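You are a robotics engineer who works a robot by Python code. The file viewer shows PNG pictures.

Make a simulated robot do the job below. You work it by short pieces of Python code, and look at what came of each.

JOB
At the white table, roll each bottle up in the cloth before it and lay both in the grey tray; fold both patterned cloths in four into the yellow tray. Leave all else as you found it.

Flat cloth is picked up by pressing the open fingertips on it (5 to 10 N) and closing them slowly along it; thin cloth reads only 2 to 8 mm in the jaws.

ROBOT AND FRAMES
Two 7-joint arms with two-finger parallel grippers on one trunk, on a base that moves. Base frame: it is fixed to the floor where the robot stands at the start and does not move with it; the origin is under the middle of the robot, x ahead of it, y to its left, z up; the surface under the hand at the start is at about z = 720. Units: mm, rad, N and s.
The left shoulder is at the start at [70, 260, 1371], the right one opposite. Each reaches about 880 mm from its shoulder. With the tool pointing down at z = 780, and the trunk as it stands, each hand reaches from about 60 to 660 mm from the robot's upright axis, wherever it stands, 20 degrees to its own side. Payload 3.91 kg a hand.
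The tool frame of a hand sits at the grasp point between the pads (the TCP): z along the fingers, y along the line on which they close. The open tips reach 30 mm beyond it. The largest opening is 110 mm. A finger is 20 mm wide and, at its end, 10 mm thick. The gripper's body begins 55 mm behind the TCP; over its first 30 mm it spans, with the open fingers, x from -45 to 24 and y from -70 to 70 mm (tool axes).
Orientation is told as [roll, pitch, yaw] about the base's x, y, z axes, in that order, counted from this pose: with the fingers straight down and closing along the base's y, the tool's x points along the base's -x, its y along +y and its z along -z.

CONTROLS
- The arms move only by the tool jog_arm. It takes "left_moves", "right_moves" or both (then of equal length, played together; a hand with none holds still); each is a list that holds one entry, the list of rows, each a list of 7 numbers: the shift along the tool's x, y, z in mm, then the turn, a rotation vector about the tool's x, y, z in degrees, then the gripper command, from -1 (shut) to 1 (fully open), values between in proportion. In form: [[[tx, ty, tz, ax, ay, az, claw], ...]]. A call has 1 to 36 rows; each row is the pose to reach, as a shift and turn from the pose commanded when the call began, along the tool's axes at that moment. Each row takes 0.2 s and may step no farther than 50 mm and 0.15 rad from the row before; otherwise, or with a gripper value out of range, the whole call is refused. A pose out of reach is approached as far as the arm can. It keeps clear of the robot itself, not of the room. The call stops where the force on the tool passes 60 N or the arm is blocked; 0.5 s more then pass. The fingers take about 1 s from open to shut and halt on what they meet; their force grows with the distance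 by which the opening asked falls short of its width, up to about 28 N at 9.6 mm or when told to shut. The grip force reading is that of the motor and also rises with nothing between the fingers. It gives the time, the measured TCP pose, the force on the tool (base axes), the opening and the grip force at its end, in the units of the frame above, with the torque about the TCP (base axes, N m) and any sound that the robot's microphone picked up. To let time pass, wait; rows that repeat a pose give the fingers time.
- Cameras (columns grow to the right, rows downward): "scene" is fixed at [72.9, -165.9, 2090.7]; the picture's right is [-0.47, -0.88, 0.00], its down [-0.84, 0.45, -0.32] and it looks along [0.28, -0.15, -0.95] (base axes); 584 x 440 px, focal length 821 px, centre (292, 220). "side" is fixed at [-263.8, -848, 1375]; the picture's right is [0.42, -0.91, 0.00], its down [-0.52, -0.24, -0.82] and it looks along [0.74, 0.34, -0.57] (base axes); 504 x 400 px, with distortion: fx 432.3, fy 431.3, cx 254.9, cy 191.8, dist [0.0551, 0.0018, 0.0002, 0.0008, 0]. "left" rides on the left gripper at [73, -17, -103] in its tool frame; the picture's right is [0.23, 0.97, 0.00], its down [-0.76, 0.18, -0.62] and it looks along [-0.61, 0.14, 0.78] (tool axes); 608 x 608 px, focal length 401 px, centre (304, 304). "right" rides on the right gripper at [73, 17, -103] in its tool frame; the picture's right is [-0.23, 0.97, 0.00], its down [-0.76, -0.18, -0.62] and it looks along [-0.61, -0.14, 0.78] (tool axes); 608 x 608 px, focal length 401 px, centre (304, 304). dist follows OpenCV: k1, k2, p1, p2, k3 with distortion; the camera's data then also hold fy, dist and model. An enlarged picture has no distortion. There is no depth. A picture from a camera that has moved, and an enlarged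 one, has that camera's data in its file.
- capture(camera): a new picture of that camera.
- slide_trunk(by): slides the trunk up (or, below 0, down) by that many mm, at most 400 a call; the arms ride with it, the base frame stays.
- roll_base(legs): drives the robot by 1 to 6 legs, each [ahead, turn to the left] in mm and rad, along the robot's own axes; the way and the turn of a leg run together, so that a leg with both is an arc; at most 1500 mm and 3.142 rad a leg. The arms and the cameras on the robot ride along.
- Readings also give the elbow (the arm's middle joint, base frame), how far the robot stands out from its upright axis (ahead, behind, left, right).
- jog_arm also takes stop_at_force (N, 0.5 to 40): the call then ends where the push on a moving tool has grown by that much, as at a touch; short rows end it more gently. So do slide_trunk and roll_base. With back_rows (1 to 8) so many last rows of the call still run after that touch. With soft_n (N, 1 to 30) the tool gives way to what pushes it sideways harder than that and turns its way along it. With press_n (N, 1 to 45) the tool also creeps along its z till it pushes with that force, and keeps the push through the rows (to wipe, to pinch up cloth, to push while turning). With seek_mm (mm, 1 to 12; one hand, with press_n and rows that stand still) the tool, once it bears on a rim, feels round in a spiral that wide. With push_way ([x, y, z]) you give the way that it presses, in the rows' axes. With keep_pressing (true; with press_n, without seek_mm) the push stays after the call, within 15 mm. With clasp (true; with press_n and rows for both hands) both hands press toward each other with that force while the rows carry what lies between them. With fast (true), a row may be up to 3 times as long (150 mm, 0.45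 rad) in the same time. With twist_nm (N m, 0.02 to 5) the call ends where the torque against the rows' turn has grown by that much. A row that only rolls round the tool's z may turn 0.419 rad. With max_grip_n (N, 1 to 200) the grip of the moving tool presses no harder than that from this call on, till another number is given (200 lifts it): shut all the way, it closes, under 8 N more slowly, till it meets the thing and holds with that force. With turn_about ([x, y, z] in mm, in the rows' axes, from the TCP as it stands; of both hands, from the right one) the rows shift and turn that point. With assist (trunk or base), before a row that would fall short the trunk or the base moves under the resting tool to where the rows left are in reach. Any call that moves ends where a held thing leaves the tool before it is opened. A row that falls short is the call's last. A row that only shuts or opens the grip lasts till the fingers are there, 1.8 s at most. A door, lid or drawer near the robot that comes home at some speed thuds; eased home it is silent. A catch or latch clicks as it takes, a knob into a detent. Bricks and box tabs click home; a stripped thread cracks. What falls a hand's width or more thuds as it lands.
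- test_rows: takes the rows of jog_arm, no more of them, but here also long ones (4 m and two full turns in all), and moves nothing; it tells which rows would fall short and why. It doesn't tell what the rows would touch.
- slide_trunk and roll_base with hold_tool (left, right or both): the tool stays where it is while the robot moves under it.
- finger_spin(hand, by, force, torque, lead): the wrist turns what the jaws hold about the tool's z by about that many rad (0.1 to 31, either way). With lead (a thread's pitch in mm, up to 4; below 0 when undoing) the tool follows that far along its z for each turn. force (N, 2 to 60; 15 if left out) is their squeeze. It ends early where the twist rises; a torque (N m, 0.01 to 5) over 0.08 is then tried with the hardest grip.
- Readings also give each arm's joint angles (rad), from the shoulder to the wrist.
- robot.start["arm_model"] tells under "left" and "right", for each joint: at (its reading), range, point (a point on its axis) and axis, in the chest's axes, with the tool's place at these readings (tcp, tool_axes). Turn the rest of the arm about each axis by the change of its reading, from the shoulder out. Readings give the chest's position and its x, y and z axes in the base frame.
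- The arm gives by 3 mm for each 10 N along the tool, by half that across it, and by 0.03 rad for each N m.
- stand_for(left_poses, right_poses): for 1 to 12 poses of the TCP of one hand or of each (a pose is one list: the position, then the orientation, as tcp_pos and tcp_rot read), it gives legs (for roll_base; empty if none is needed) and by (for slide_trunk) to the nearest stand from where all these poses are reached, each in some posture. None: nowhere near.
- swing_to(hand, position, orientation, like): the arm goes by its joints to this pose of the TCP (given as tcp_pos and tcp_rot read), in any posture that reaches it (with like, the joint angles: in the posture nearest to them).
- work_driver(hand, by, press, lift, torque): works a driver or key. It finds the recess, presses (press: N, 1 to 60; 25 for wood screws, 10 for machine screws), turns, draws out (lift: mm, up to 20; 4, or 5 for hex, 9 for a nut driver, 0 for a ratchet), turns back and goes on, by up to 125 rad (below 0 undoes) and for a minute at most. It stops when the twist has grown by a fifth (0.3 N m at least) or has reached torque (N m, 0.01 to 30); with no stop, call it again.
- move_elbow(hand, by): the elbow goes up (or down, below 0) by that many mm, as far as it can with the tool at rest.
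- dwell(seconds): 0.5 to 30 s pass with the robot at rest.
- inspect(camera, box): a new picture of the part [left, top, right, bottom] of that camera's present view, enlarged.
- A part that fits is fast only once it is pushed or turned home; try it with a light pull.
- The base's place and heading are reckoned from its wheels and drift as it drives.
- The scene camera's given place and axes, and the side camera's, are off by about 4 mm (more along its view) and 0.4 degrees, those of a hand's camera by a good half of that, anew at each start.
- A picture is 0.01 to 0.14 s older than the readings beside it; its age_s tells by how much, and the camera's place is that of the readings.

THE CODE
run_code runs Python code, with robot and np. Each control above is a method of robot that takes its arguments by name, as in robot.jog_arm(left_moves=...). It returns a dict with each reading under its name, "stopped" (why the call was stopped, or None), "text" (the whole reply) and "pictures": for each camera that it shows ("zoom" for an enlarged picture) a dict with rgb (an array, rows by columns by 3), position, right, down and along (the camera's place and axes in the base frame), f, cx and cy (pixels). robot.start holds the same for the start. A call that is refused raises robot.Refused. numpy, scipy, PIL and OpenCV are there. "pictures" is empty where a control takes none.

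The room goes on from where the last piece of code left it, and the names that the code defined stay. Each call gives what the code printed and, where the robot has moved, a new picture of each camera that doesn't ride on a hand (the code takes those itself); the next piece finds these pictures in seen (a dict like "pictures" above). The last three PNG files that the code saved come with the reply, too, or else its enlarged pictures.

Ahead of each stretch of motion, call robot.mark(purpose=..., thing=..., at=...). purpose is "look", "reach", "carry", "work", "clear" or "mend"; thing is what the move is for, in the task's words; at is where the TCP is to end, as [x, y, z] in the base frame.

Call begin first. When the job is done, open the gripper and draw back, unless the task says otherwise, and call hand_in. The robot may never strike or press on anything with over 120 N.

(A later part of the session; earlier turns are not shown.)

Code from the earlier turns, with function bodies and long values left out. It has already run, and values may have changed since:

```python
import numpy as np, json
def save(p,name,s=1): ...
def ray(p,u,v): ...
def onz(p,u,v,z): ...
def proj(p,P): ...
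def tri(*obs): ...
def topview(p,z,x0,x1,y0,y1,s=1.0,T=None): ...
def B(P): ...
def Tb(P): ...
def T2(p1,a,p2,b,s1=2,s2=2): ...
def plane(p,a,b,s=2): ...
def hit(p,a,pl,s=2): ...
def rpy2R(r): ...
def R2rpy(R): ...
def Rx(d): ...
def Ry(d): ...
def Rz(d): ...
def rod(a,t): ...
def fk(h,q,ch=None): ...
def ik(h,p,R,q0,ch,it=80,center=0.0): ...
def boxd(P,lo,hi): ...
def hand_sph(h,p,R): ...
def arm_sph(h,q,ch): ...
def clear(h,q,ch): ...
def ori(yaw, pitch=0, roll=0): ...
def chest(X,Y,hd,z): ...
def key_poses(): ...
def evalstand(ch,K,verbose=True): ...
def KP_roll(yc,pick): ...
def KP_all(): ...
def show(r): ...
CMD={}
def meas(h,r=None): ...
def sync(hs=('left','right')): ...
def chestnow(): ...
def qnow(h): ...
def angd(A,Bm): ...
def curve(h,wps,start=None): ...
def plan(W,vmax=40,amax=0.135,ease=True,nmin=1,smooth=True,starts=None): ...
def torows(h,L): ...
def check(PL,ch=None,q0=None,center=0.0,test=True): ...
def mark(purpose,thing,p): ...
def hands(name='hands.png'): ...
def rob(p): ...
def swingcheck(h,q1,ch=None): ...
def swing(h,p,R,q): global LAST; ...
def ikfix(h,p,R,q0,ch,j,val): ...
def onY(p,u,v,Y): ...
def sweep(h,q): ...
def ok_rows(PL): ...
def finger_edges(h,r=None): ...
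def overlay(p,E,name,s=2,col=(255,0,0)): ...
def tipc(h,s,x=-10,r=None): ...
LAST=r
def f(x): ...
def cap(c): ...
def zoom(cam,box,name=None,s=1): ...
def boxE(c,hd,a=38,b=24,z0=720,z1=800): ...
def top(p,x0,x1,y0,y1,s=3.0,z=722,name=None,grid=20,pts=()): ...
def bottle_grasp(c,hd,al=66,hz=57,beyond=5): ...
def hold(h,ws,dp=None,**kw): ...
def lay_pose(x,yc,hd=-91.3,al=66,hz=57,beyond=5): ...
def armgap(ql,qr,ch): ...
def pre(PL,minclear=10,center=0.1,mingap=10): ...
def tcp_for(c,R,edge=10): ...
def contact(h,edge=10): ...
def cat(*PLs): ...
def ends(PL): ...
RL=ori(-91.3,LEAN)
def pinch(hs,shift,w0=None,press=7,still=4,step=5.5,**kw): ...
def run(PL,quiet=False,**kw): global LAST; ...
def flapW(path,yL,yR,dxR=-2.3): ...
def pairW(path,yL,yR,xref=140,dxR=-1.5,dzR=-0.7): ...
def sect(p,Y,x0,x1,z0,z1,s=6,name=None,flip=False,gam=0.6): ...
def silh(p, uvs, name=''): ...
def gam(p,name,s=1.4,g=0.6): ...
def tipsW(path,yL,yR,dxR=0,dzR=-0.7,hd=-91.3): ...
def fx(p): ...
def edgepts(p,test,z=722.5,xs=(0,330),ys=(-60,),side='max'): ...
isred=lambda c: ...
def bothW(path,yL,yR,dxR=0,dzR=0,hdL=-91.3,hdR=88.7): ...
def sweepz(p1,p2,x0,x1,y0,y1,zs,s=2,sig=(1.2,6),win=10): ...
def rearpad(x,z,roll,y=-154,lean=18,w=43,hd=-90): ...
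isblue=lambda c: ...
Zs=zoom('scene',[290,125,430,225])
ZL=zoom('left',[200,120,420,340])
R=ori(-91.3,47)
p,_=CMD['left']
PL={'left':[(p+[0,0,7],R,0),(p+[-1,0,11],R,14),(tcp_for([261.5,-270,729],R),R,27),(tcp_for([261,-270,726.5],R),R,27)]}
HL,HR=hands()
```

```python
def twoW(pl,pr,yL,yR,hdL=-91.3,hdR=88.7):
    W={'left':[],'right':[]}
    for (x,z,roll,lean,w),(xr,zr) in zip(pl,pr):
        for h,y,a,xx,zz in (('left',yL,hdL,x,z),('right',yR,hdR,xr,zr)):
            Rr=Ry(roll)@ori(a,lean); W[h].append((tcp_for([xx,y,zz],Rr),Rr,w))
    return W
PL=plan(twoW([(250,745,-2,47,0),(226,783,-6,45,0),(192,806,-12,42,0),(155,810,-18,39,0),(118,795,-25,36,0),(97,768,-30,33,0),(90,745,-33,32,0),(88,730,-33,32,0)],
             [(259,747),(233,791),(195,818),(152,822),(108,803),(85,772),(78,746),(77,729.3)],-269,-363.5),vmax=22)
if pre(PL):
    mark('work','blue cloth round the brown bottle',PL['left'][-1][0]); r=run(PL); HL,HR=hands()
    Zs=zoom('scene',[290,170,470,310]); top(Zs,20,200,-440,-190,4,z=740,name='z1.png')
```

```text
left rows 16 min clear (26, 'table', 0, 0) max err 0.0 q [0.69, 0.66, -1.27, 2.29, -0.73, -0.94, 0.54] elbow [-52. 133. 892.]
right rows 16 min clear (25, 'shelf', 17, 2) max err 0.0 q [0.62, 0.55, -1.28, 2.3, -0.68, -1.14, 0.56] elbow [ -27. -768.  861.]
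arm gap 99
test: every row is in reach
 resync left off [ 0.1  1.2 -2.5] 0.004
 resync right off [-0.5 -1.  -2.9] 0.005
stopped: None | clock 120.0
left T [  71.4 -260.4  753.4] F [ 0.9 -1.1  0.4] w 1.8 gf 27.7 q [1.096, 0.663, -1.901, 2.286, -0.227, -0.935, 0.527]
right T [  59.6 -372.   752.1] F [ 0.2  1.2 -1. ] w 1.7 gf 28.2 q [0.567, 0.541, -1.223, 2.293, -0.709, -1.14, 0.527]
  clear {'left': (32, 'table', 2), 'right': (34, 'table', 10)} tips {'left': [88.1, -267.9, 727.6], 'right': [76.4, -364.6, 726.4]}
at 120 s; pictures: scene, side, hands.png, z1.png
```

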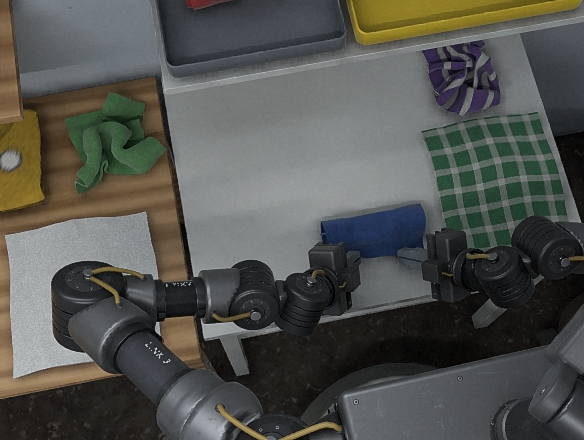

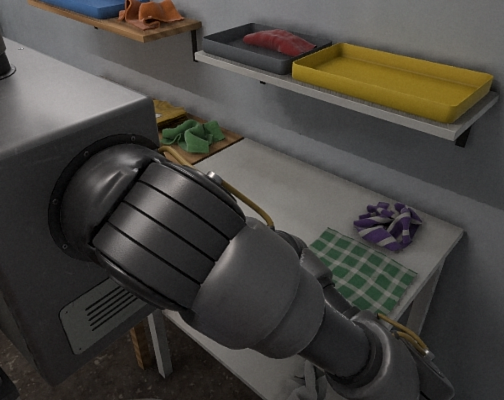

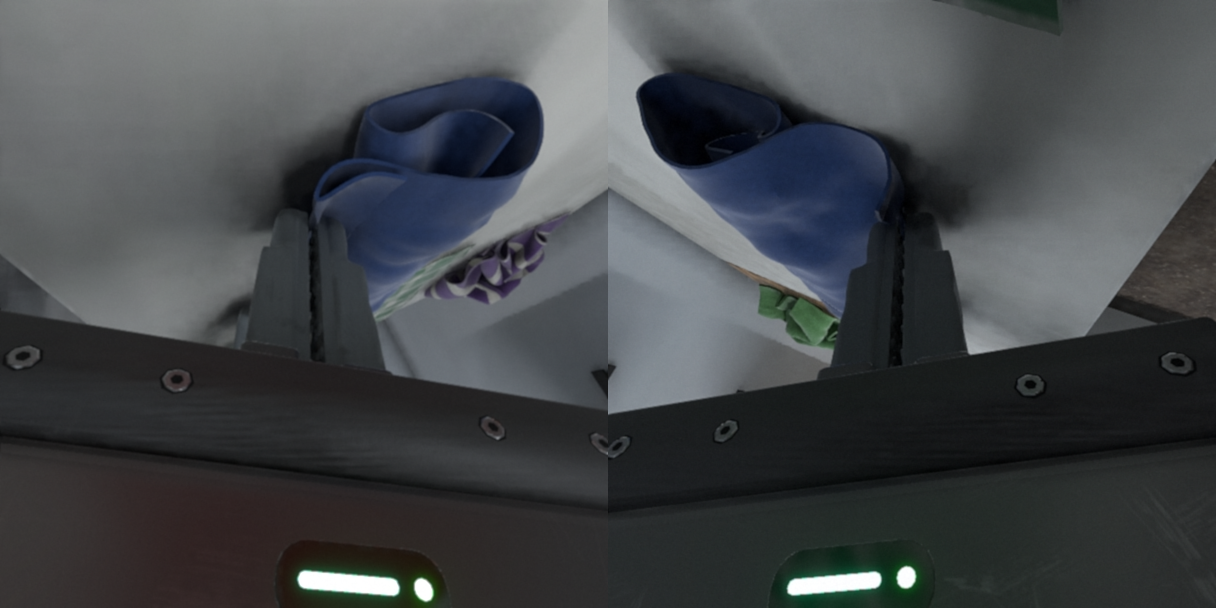

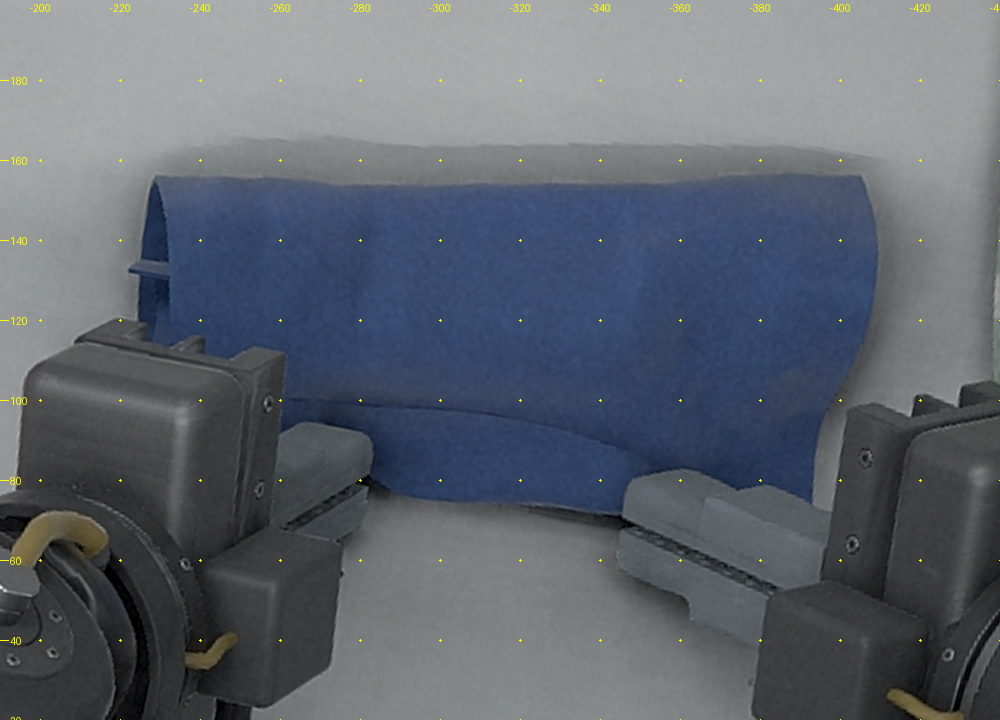

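```python
yl,yr=contact('left')[1],contact('right')[1]
P0={h:[(CMD[h][0]+[0,0,1.2],CMD[h][1],w) for w in (6,6)] for h in CMD}
P1=plan(twoW([(84,727,-22,32,6),(74,724.8,-11,32,6),(48,724.2,-8,32,6),(40,740,-6,33,12)],[(72,726.2),(62,724),(38,723.4),(31,740)],yl,yr),starts=ends(P0),vmax=9)
PL=cat(P0,P1)
if pre(PL):
    mark('clear','blue cloth',PL['left'][-1][0]); r=run(PL); HL,HR=hands()
    Zs=zoom('scene',[290,170,470,310]); top(Zs,20,200,-440,-190,4,z=730,name='z1.png')
```

```text
left rows 11 min clear (34, 'table', 2, 0) max err 0.0 q [1.11, 0.62, -1.57, 2.28, -0.96, -0.48, 1.28] elbow [ 34. 122. 989.]
right rows 11 min clear (35, 'table', 10, 0) max err 0.0 q [1.14, 0.49, -1.64, 2.31, -0.97, -0.65, 1.51] elbow [  86. -745.  985.]
arm gap 101
test: every row is in reach
stopped: None | clock 122.6
left T [  36.9 -260.4  769.9] F [ 0.6 -0.8 -0.4] w 10.6 gf 0.1 q [1.375, 0.583, -1.96, 2.279, -0.634, -0.475, 1.279]
right T [  27.6 -372.7  770.8] F [ 0.5  0.8 -0.9] w 11.5 gf 0.1 q [0.946, 0.478, -1.356, 2.311, -1.234, -0.651, 1.511]
  clear {'left': (66, 'table', 0), 'right': (68, 'table', 0)} tips {'left': [39.9, -268.4, 739.5], 'right': [31.0, -364.8, 740.4]}
at 123 s; pictures: scene, side, hands.png, z1.png
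```

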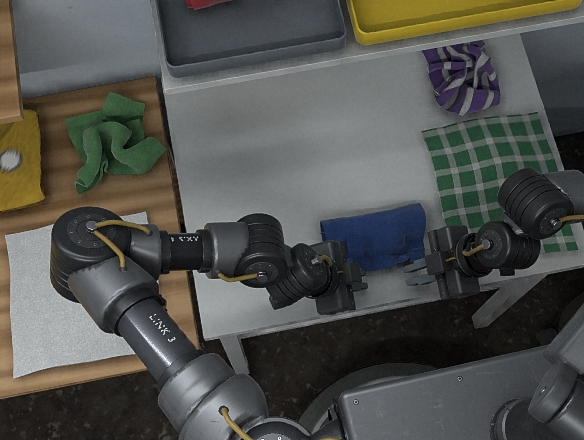

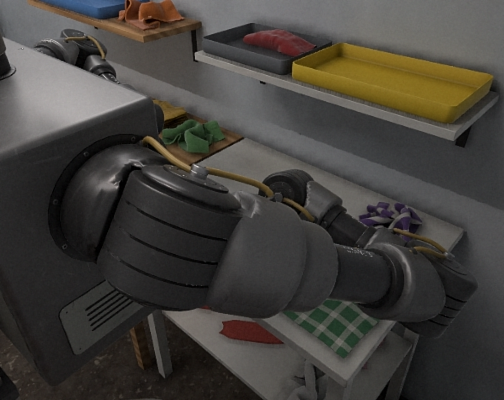

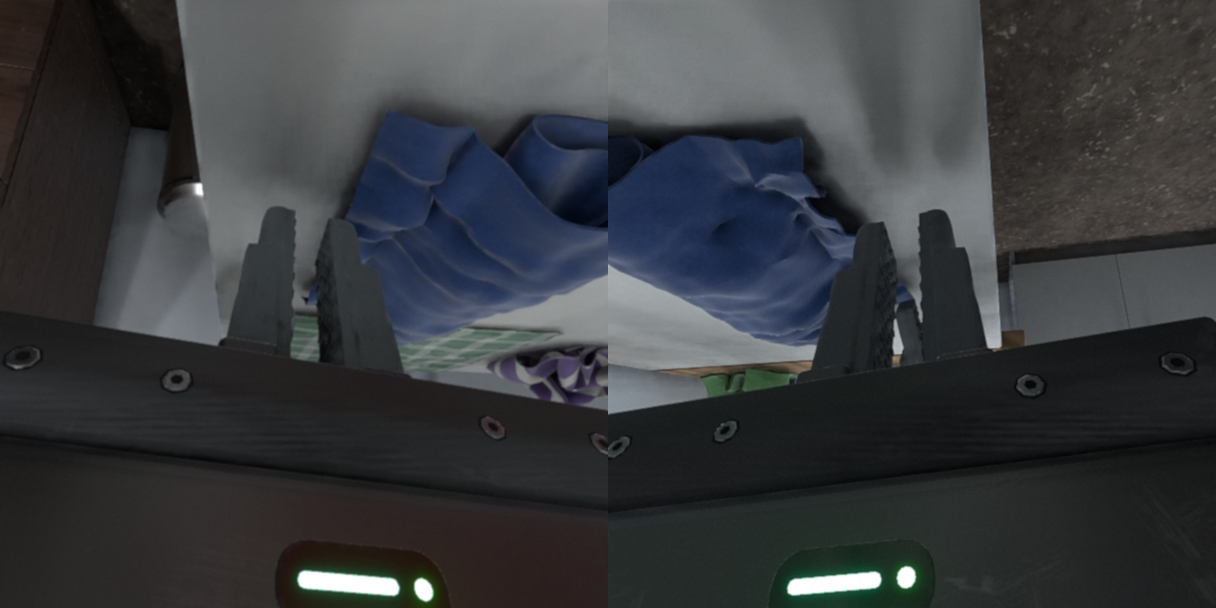

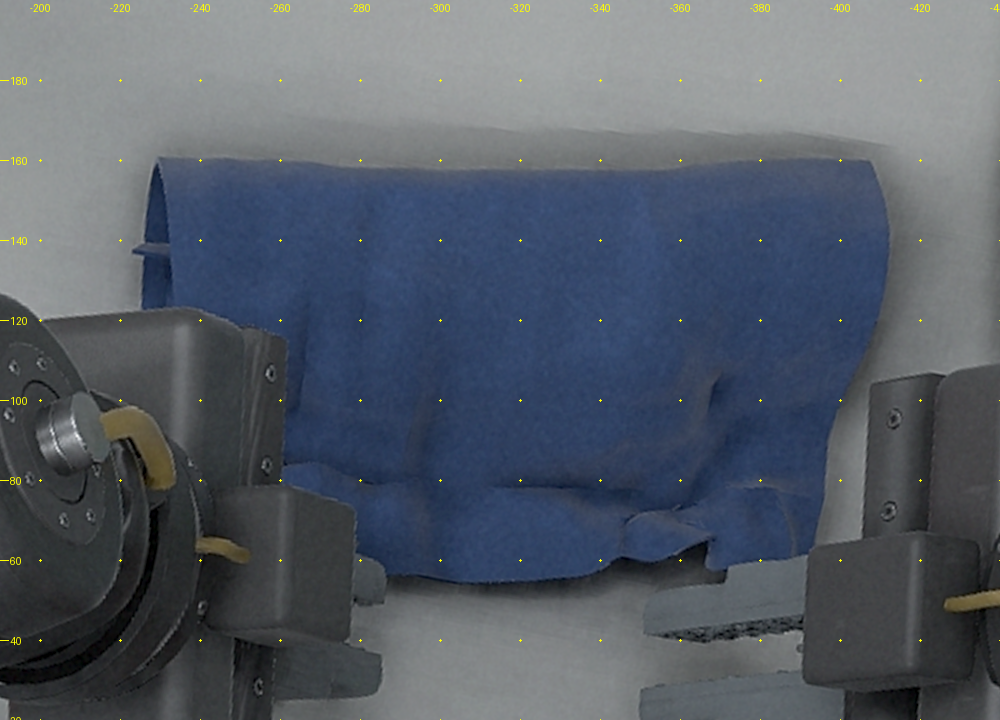

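```python
RG=ori(-91,18); RC=ori(88,36)
PL=plan({'left':[(tcp_for([70,-280,768],ori(-91,27)),ori(-91,27),45),(tcp_for([124,-306,765],RG),RG,82),(tcp_for([126,-308,745],RG),RG,82),(tcp_for([126,-308,730],RG),RG,82)],
         'right':[(np.array([55,-430,800.]),ori(88,35),20),(np.array([72,-570,812.]),RC,27),(np.array([72,-625,812.]),RC,27),(np.array([72,-640,812.]),RC,27)]},vmax=30)
if pre(PL):
    mark('reach','brown bottle rolled in the blue cloth',PL['left'][-1][0]); r=run(PL)
    p=CMD['left'][0]
    r=run({'left':[(p+[4.5*min(i,4)/4,0,0],RG,w) for i,w in zip(range(1,9),(73,64,55,46,0,0,0,0))]},max_grip_n=16)
    HL=cap('left'); gam(HL,'z1.png',1.2,0.8)
    Zs=zoom('scene',[160,0,340,60]); top(Zs,290,450,-310,-10,3,z=1055,name='z2.png')
```

```text
left rows 11 min clear (79, 'table', 0, 0) max err 0.0 q [1.39, 0.28, -1.74, 1.84, -1.08, -0.2, 1.44] elbow [ 111.    3. 1059.]
right rows 11 min clear (74, 'table', 0, 0) max err 0.0 q [0.97, 1.29, -1.23, 2.17, -0.97, 0.13, 0.88] elbow [-106. -954. 1065.]
arm gap 112
test: every row is in reach
stopped: None | clock 125.2
left T [ 125.2 -308.7  761.1] F [ 0.9 -0.5 -0.3] w 82.0 gf 0.0 q [1.531, 0.239, -1.972, 1.864, -0.866, -0.14, 1.503]
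right T [  73.  -639.8  812.3] F [ 0.4  1.2 -0.6] w 25.4 gf 0.1 q [0.869, 1.269, -1.096, 2.168, -1.026, 0.133, 0.867]
  clear {'left': (88, 'table', 2), 'right': (103, 'rwall', 22)} tips {'left': [125.2, -308.5, 729.5], 'right': [73.2, -630.2, 782.2]}
stopped: None | clock 128.1
left T [ 130.3 -309.   761.3] F [ 0.7 -0.5  0.3] w 43.0 gf 14.4 q [1.531, 0.236, -1.969, 1.845, -0.867, -0.126, 1.491]
right T [  72.7 -640.1  812.2] F [ 0.2  0.9 -0.6] w 25.4 gf 0.0 q [0.869, 1.269, -1.096, 2.168, -1.026, 0.133, 0.869]
  clear {'left': (88, 'table', 10)} tips {'left': [130.3, -308.8, 729.7]}
at 128 s; pictures: scene, side, z1.png, z2.png
```

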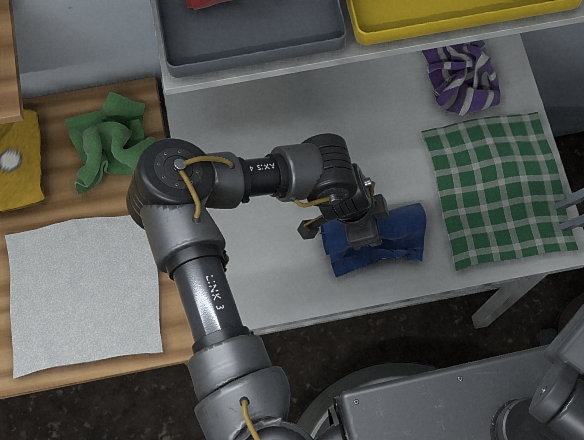

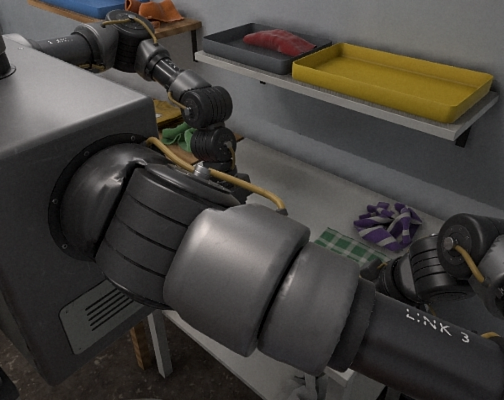

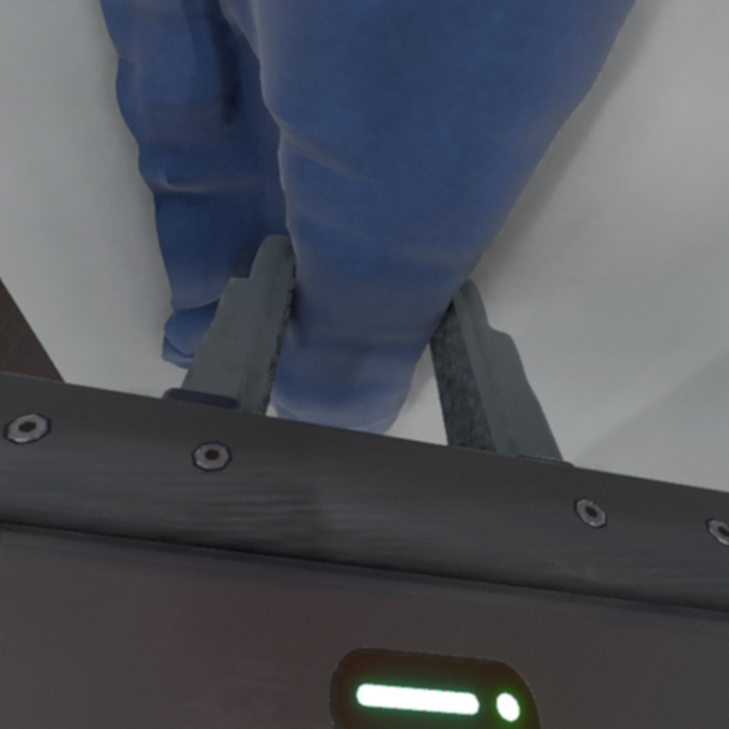

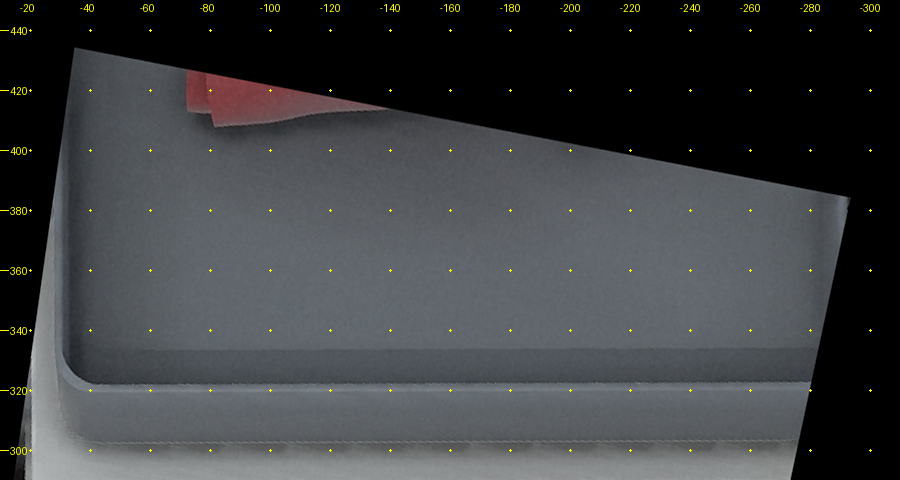

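```python
R1=Ry(-12)@ori(-91,18); R2=Ry(-25)@ori(-91,18); R3=Ry(-40)@ori(-90,18)
PL=plan({'left':[(tcp_for([131,-308,765],RG),RG,0),(tcp_for([150,-275,850],R1),R1,0),(tcp_for([190,-210,980],R2),R2,0),(tcp_for([215,-170,1110],R2),R2,0),(tcp_for([290,-153,1178],R3),R3,0),rearpad(375,1155,-48,y=-152),rearpad(398,1122,-52,y=-152)]},vmax=40)
if pre(PL,15):
    mark('carry','brown bottle rolled in the blue cloth',rearpad(342,1060,-5,y=-152)[0])
    r=run(PL); HL=cap('left'); gam(HL,'z2.png',1.2,0.8); Zd=zoom('side',[190,0,350,100]); gam(Zd,'z1.png',2.2)
```

```text
left rows 18 min clear (59, 'rimf', 2, 17) max err 0.0 q [1.92, 0.59, -1.47, 1.56, -1.06, -0.23, 0.79] elbow [  54.  111. 1248.]
arm gap 310
test: every row is in reach
stopped: None | clock 132.4
left T [ 386.7 -152.3 1157.6] F [ 0.4 -0.9 -1.2] w 43.0 gf 14.3 q [2.121, 0.572, -1.847, 1.6, -0.822, -0.113, 0.916]
right T [  72.9 -640.1  812.1] F [ 0.4  0.9 -0.8] w 25.4 gf 0.0 q [0.873, 1.271, -1.094, 2.171, -1.03, 0.134, 0.873]
  clear {'left': (58, 'rimf', 2)} tips {'left': [411.6, -152.0, 1138.1]}
at 133 s; pictures: scene, side, z2.png, z1.png
```

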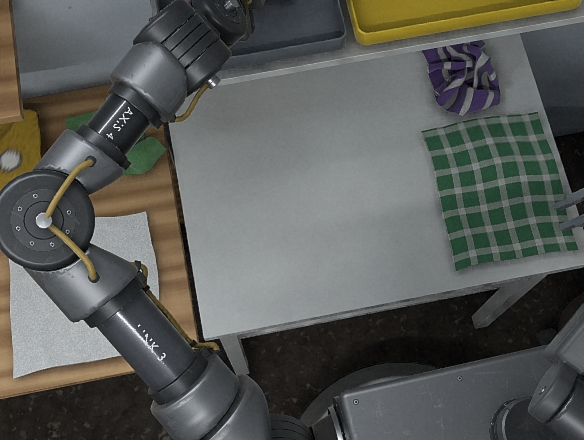

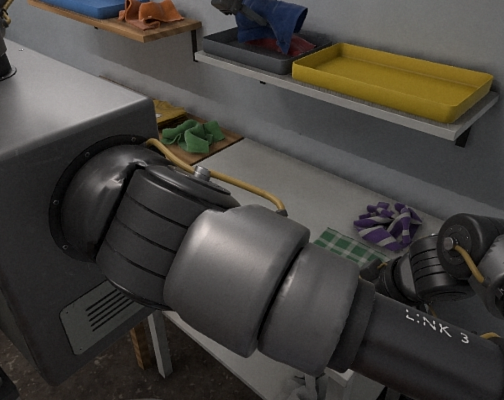

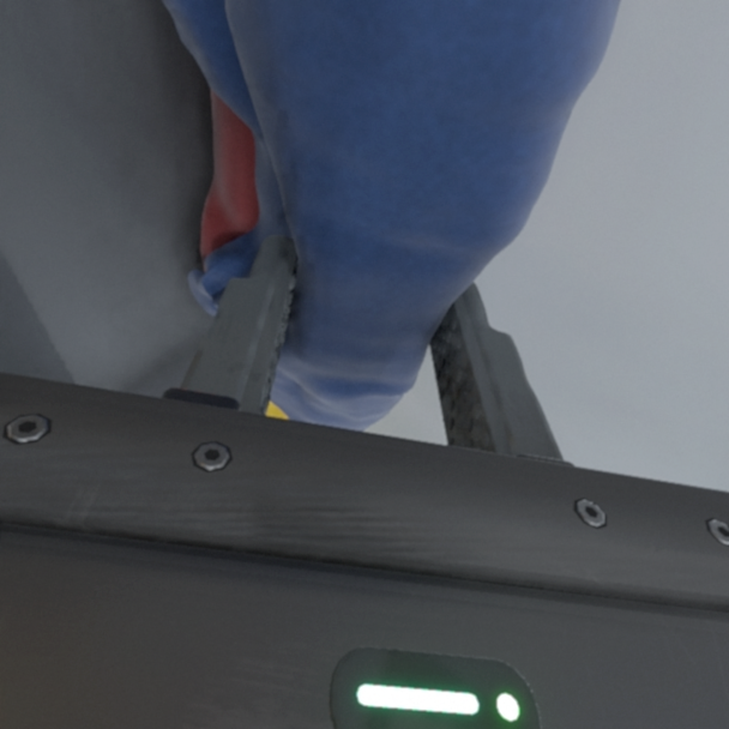

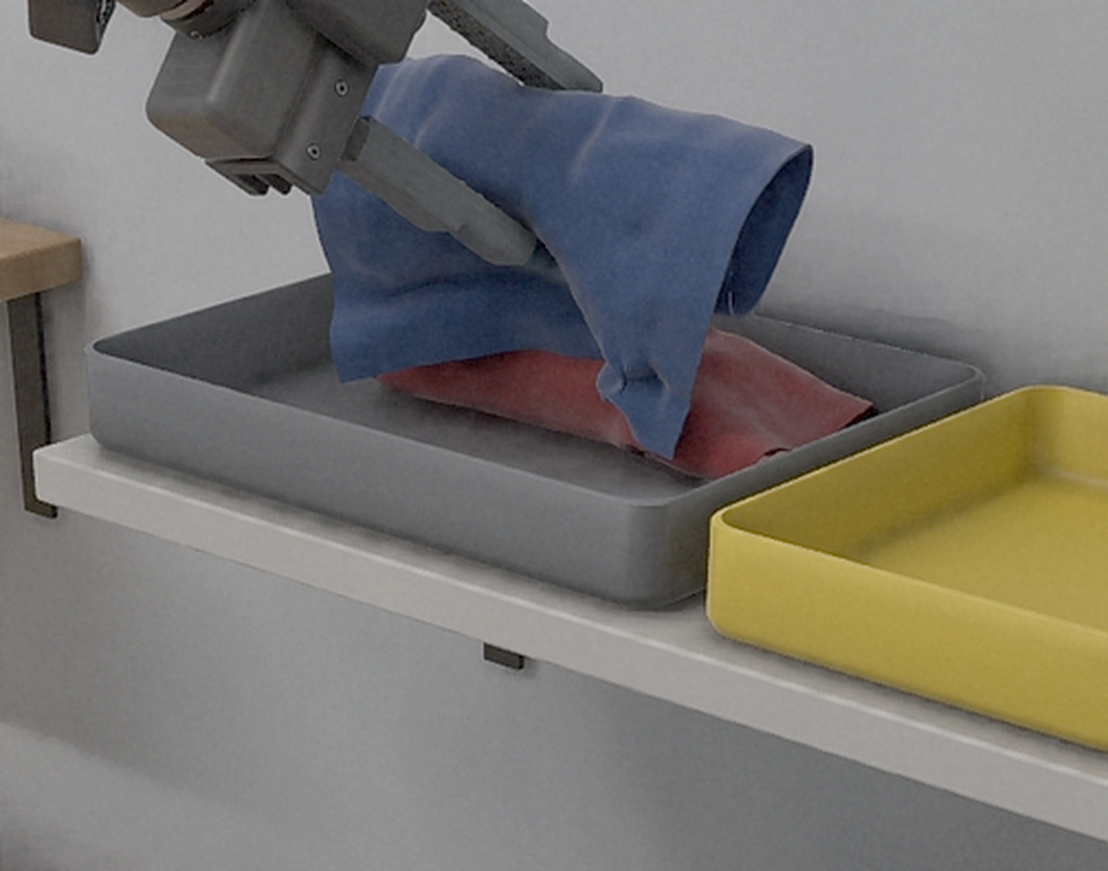

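```python
PL=plan({'left':[rearpad(397,1106,-53,y=-152),rearpad(378,1093,-50,y=-152),rearpad(360,1079,-41,y=-152),rearpad(344,1065,-24,y=-152),rearpad(340,1062.5,-5,y=-152)]},vmax=10)
if pre(PL,5):
    r=run(PL); HL=cap('left'); gam(HL,'z2.png',1.2,0.8); Zd=zoom('side',[190,0,350,100]); gam(Zd,'z1.png',2.2)
```

```text
left rows 12 min clear (39, 'rimf', 2, 2) max err 0.0 q [2.13, 0.18, -2.22, 0.91, -1.14, 0.95, 0.81] elbow [  77.  -30. 1313.]
arm gap 505
test: every row is in reach
stopped: None | clock 135.6
left T [ 358.8 -152.5 1095.8] F [ 0.9 -0.8 -1.2] w 43.0 gf 14.4 q [2.093, 0.162, -2.152, 0.829, -1.265, 0.906, 0.7]
right T [  72.8 -640.   812.2] F [ 0.   0.9 -0.7] w 25.4 gf 0.0 q [0.871, 1.269, -1.096, 2.169, -1.028, 0.133, 0.869]
  clear {'left': (60, 'rimf', 2)} tips {'left': [361.5, -152.1, 1064.3]}
at 136 s; pictures: scene, side, z2.png, z1.png
```

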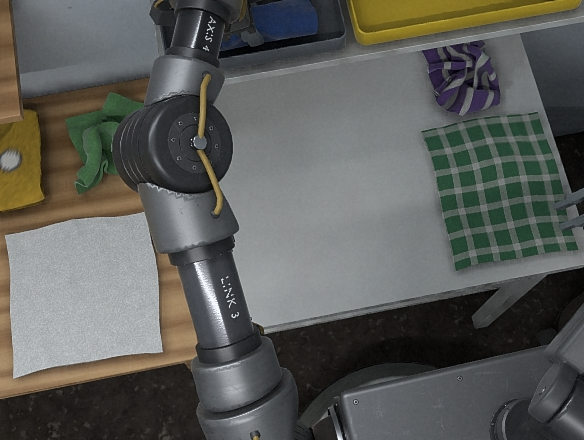

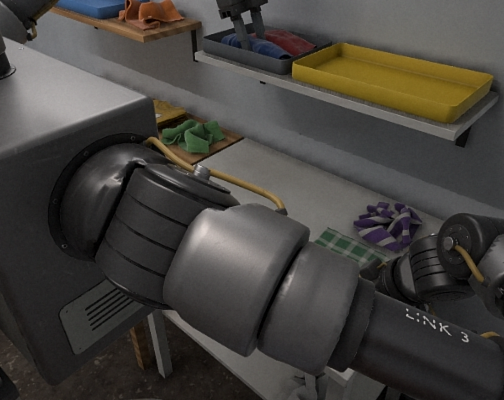

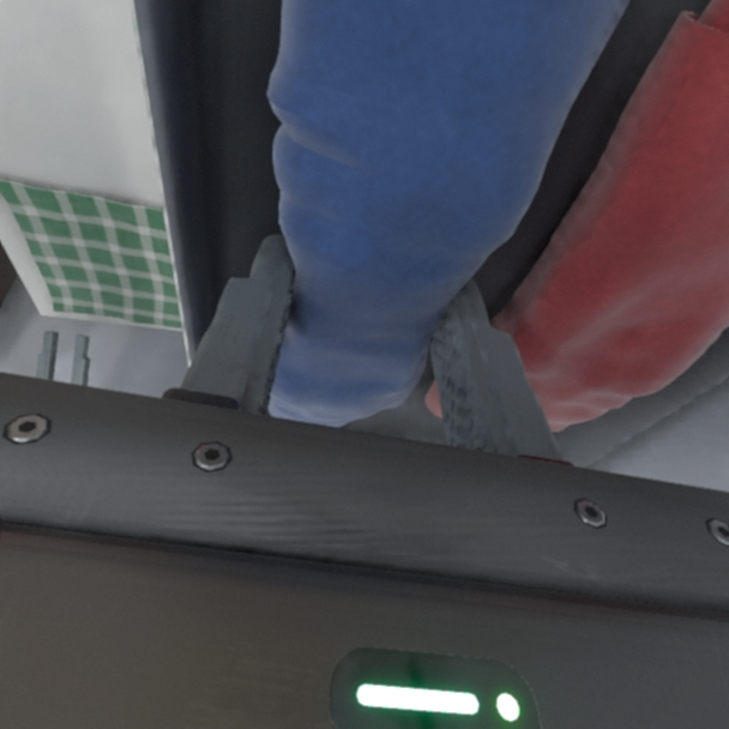

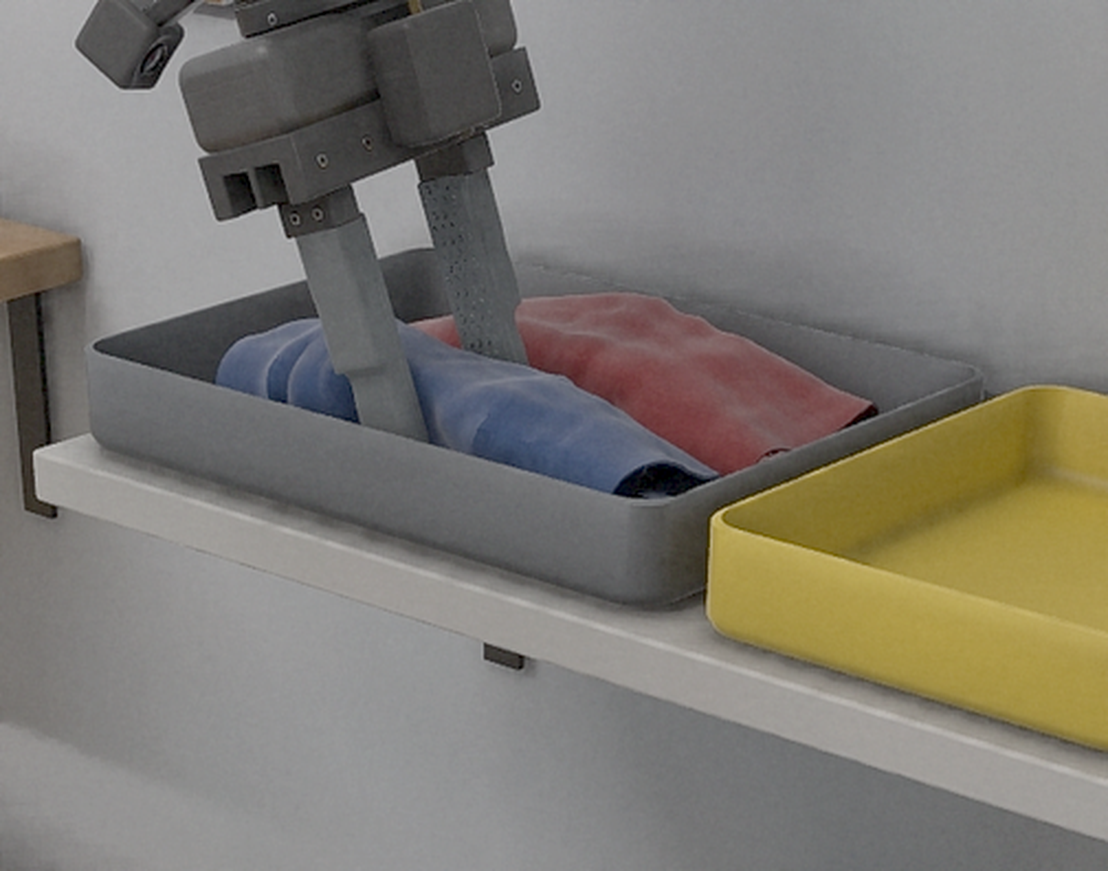

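```python
p,R=CMD['left']
r=run({'left':[(p+[0,0,-1.5*i],R,0) for i in range(1,7)]},stop_at_force=2.0)
p,R=CMD['left']
P1={'left':[(p,R,50),(p,R,57)]}
P2=plan({'left':[(p+[-3,0,40],Ry(-8)@ori(-90,18),57),(np.array([300,-160,1178.]),Ry(-16)@ori(-90,22),50),(np.array([195,-190,1135.]),Ry(-10)@ori(-90,30),40),(np.array([150,-250,990.]),ori(-90,35),40)]},starts=ends(P1))
PL=cat(P1,P2)
if pre(PL,10):
    mark('clear','brown bottle rolled in the blue cloth',PL['left'][-1][0]); r=run(PL)
    Zd=zoom('side',[195,10,335,90]); gam(Zd,'z1.png',2.2)
    Zs=zoom('scene',[160,0,350,80]); gam(Zs,'z2.png',1.8,0.8)
    Zs=zoom('scene',[400,90,584,290]); top(Zs,0,330,-700,-410,3,z=723,name='z3.png')
```

```text
resync left off [ 0.1 -0.6  6.5] 0.005
stopped: stopped in row 4 (left hand): the force on the tool changed by as much as was asked; the commanded pose now lies on the row's line, as far along as the tool got | clock 136.9
left T [ 358.8 -152.9 1093.4] F [ 0.6 -1.4 -0.2] w 43.0 gf 13.9 q [2.087, 0.166, -2.145, 0.834, -1.264, 0.897, 0.702]
right T [  72.7 -640.2  812.1] F [ 0.   0.9 -0.7] w 25.4 gf 0.1 q [0.869, 1.269, -1.096, 2.168, -1.028, 0.133, 0.869]
  >> ["stopped in row 4 (left hand): the force on the tool changed by as much as was asked; the commanded pose now lies on the row's line, as far along as the tool got"]
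  clear {'left': (57, 'rimf', 2)} tips {'left': [361.5, -152.5, 1061.9]}
left rows 14 min clear (57, 'rimf', 2, 0) max err 0.0 q [1.74, 0.63, -1.53, 2.05, -1.01, 0.25, 1.53] elbow [  62.  124. 1188.]
arm gap 425
test: every row is in reach
stopped: None | clock 140.5
left T [ 149.6 -249.5  989.8] F [ 0.6 -0.9 -0.5] w 39.2 gf 0.1 q [1.812, 0.632, -1.642, 2.063, -0.915, 0.267, 1.55]
right T [  72.9 -640.   812.2] F [ 0.2  0.9 -0.8] w 25.4 gf 0.1 q [0.869, 1.269, -1.096, 2.168, -1.028, 0.133, 0.869]
  clear {'left': (74, 'shelf', 10)} tips {'left': [149.6, -258.6, 959.5]}
at 141 s; pictures: scene, side, z1.png, z2.png, z3.png
```

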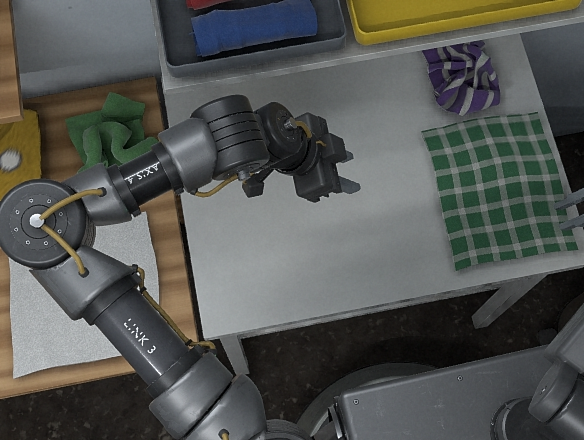

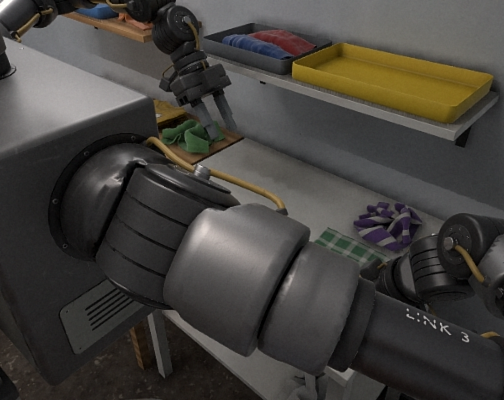

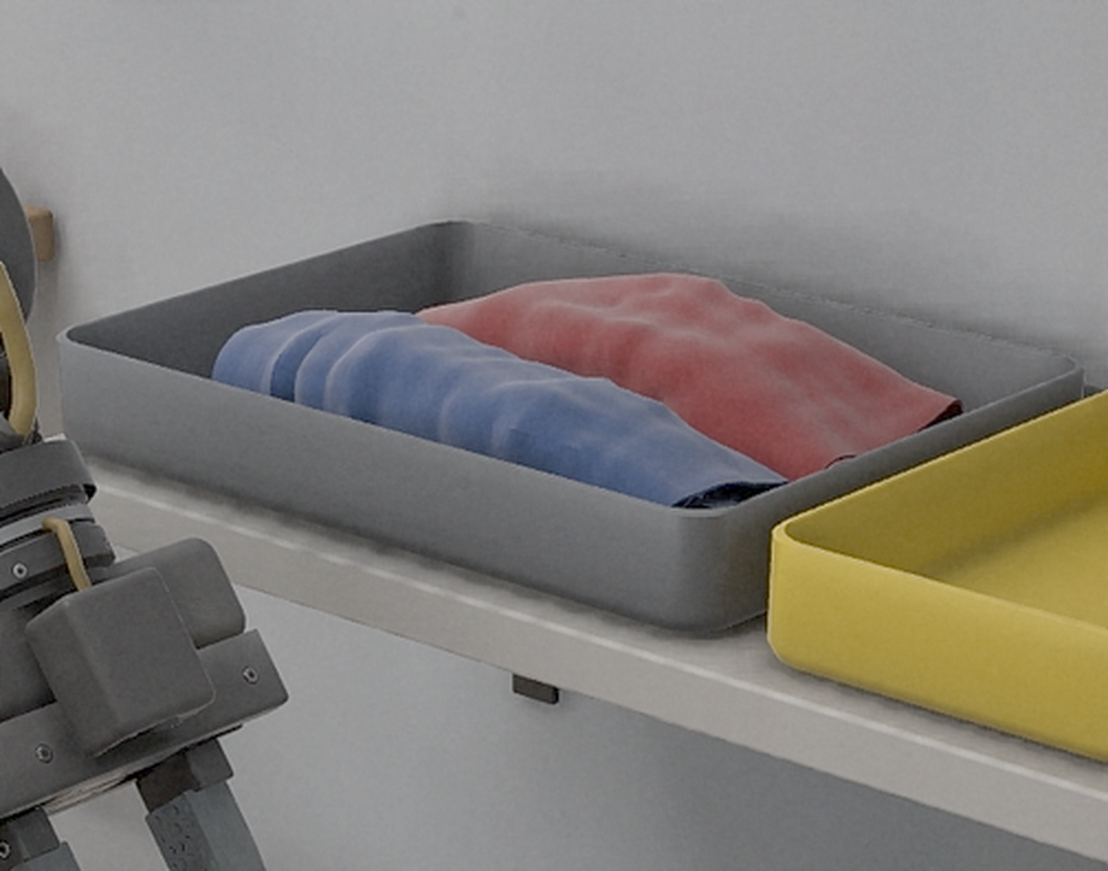

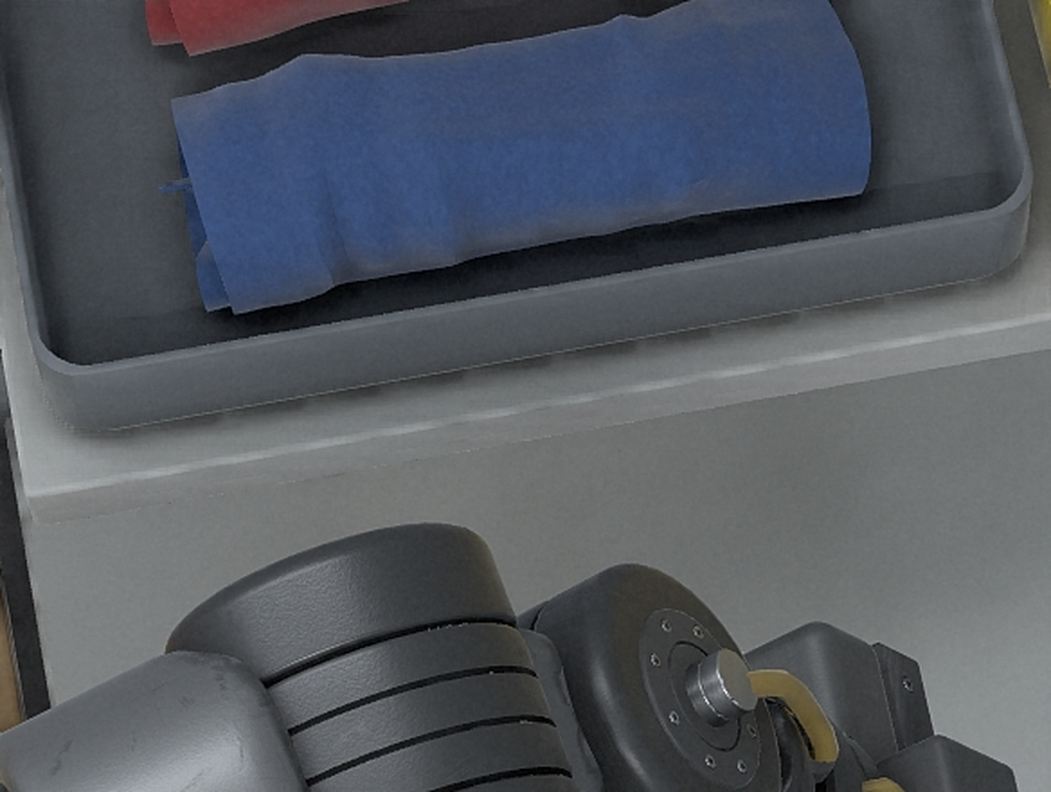

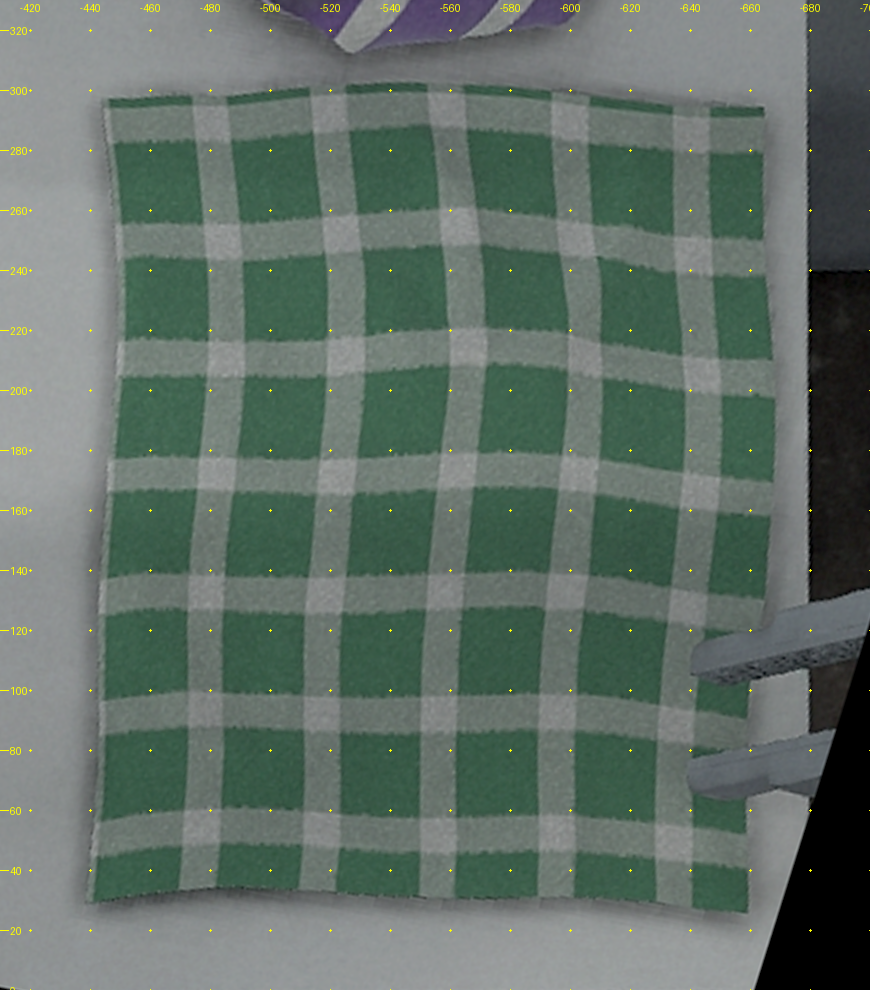

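```python
def pairpose(c,ang,half,lean=(30,30),roll=0):
    """two hands on a fold line through c; ang = turn of the pair about z (0: line along Y); roll<0 leans the hands' tops toward the pair's -X"""
    out={}
    for h,s,hd,le in (('left',1,-90,lean[0]),('right',-1,90,lean[1])):
        R=Rz(ang)@Ry(roll)@ori(hd,le); out[h]=(tcp_for(np.array(c,float)+Rz(ang)@np.array([0,s*half,0]),R),R)
    return out
SEED={'left':[1.3,0.5,-1.5,1.5,-0.9,0.2,0.9],'right':[1.2,0.5,-1.4,1.5,-0.9,0.2,0.9]}
def evalpair(P,ch,tag=''):
    Q={};s=tag
    for h,(p,R) in P.items():
        q,ep,er=ik(h,p,R,SEED[h],ch,center=0.1); Q[h]=q; s+=' | %s err %.0f/%.0f %s q %s'%(h[0],ep,er,clear(h,q,ch)[:2],np.round(q,1).tolist())
    print(s,'gap',round(armgap(Q['left'],Q['right'],ch)))
ch=chestnow()
for hd,z in ((0,1131),(0,1280),(-12,1131),(-12,1280),(-20,1200)):
    c=(np.r_[ch[0][:2],z],Rz(hd)); print('base',hd,z)
    for yc in (-395,-550):
        evalpair(pairpose([475,yc,1175],0,48,(28,28),-45),c,'  start %d'%yc); evalpair(pairpose([352,yc,1056],0,48,(28,28),-28),c,'  end   %d'%yc)
```

```text
base 0 1131
  start -395 | l err 0/0 (54, 'wall') q [2.0, 0.1, -1.5, 0.8, -1.0, 0.1, 0.6] | r err 0/0 (54, 'wall') q [1.9, 0.3, -1.5, 1.0, -1.1, 0.1, 0.6] gap 85
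  end   -395 | l err 0/0 (21, 'rimf') q [1.9, 0.3, -1.5, 1.4, -1.1, 0.0, 1.1] | r err 0/0 (21, 'rimf') q [1.9, 0.5, -1.5, 1.5, -1.1, 0.1, 1.0] gap 85
  start -550 | l err 8/1 (59, 'wall') q [2.1, -0.4, -2.5, 0.6, -0.2, 0.6, 1.6] | r err 0/0 (54, 'wall') q [2.0, 0.5, -1.5, 0.9, -1.1, 0.3, 0.4] gap 92
  end   -550 | l err 0/0 (21, 'rimf') q [1.9, -0.2, -1.5, 1.0, -1.1, 0.0, 1.1] | r err 0/0 (32, 'rimf') q [1.9, 0.8, -1.5, 1.5, -1.2, 0.2, 0.8] gap 85
base 0 1280
  start -395 | l err 0/0 (54, 'wall') q [1.7, 0.2, -1.4, 1.1, -0.9, -0.2, 0.6] | r err 0/0 (54, 'wall') q [1.6, 0.4, -1.4, 1.2, -0.9, -0.1, 0.5] gap 85
  end   -395 | l err 0/0 (21, 'rimf') q [1.6, 0.3, -1.5, 1.5, -1.0, -0.2, 1.0] | r err 0/0 (21, 'rimf') q [1.5, 0.5, -1.5, 1.6, -1.0, -0.2, 0.9] gap 85
  start -550 | l err 0/0 (54, 'wall') q [1.7, -0.3, -1.5, 0.5, -0.8, -0.1, 0.6] | r err 0/0 (54, 'wall') q [1.6, 0.7, -1.4, 1.2, -0.9, 0.1, 0.3] gap 85
  end   -550 | l err 0/0 (21, 'rimf') q [1.6, -0.1, -1.5, 1.1, -1.0, -0.3, 1.0] | r err 0/0 (32, 'rimf') q [1.5, 0.8, -1.4, 1.6, -1.0, 0.0, 0.6] gap 85
base -12 1131
  start -395 | l err 0/0 (54, 'wall') q [2.0, 0.4, -1.5, 1.2, -1.1, -0.1, 0.8] | r err 0/0 (54, 'wall') q [2.0, -0.1, -1.9, 0.5, -0.8, 0.6, 0.7] gap 85
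  end   -395 | l err 0/0 (21, 'rimf') q [1.9, 0.6, -1.6, 1.7, -1.1, -0.0, 1.3] | r err 0/0 (21, 'rimf') q [1.9, 0.2, -1.5, 1.2, -1.1, 0.2, 0.9] gap 85
  start -550 | l err 0/0 (54, 'wall') q [2.0, 0.0, -1.5, 0.7, -1.1, -0.1, 0.8] | r err 0/0 (54, 'wall') q [2.0, 0.1, -2.0, 0.5, -0.7, 0.7, 0.5] gap 85
  end   -550 | l err 0/0 (21, 'rimf') q [1.9, 0.2, -1.6, 1.3, -1.1, -0.1, 1.3] | r err 0/0 (32, 'rimf') q [1.9, 0.4, -1.6, 1.2, -1.1, 0.3, 0.6] gap 85
base -12 1280
  start -395 | l err 0/0 (54, 'wall') q [1.7, 0.5, -1.4, 1.4, -1.0, -0.3, 0.8] | r err 0/0 (54, 'wall') q [1.7, 0.0, -1.4, 0.8, -0.8, 0.0, 0.4] gap 85
  end   -395 | l err 0/0 (21, 'rimf') q [1.6, 0.6, -1.5, 1.8, -1.0, -0.3, 1.1] | r err 0/0 (21, 'rimf') q [1.6, 0.2, -1.5, 1.3, -1.0, -0.1, 0.7] gap 85
  start -550 | l err 0/0 (54, 'wall') q [1.7, 0.1, -1.4, 1.0, -0.9, -0.4, 0.7] | r err 0/0 (54, 'wall') q [1.7, 0.3, -1.5, 0.8, -0.9, 0.2, 0.2] gap 85
  end   -550 | l err 0/0 (21, 'rimf') q [1.6, 0.2, -1.5, 1.4, -1.0, -0.4, 1.2] | r err 0/0 (32, 'rimf') q [1.6, 0.5, -1.5, 1.3, -1.0, 0.1, 0.5] gap 85
base -20 1200
  start -395 | l err 0/0 (54, 'wall') q [1.9, 0.7, -1.4, 1.5, -1.1, -0.2, 0.9] | r err 0/0 (54, 'wall') q [1.9, -0.4, -2.2, 0.4, -0.3, 0.7, 1.0] gap 85
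  end   -395 | l err 0/0 (21, 'rimf') q [1.8, 0.8, -1.5, 1.9, -1.2, -0.2, 1.3] | r err 0/0 (21, 'rimf') q [1.7, -0.0, -1.5, 1.1, -1.0, 0.2, 0.7] gap 85
  start -550 | l err 0/0 (54, 'wall') q [1.8, 0.3, -1.4, 1.2, -1.1, -0.3, 0.9] | r err 0/0 (54, 'wall') q [1.9, -0.1, -2.2, 0.4, -0.3, 0.9, 0.8] gap 85
  end   -550 | l err 0/0 (21, 'rimf') q [1.8, 0.4, -1.6, 1.6, -1.1, -0.3, 1.4] | r err 0/0 (32, 'rimf') q [1.7, 0.2, -1.6, 1.1, -1.0, 0.3, 0.5] gap 85
at 141 s; pictures: none, as the robot has not moved
```

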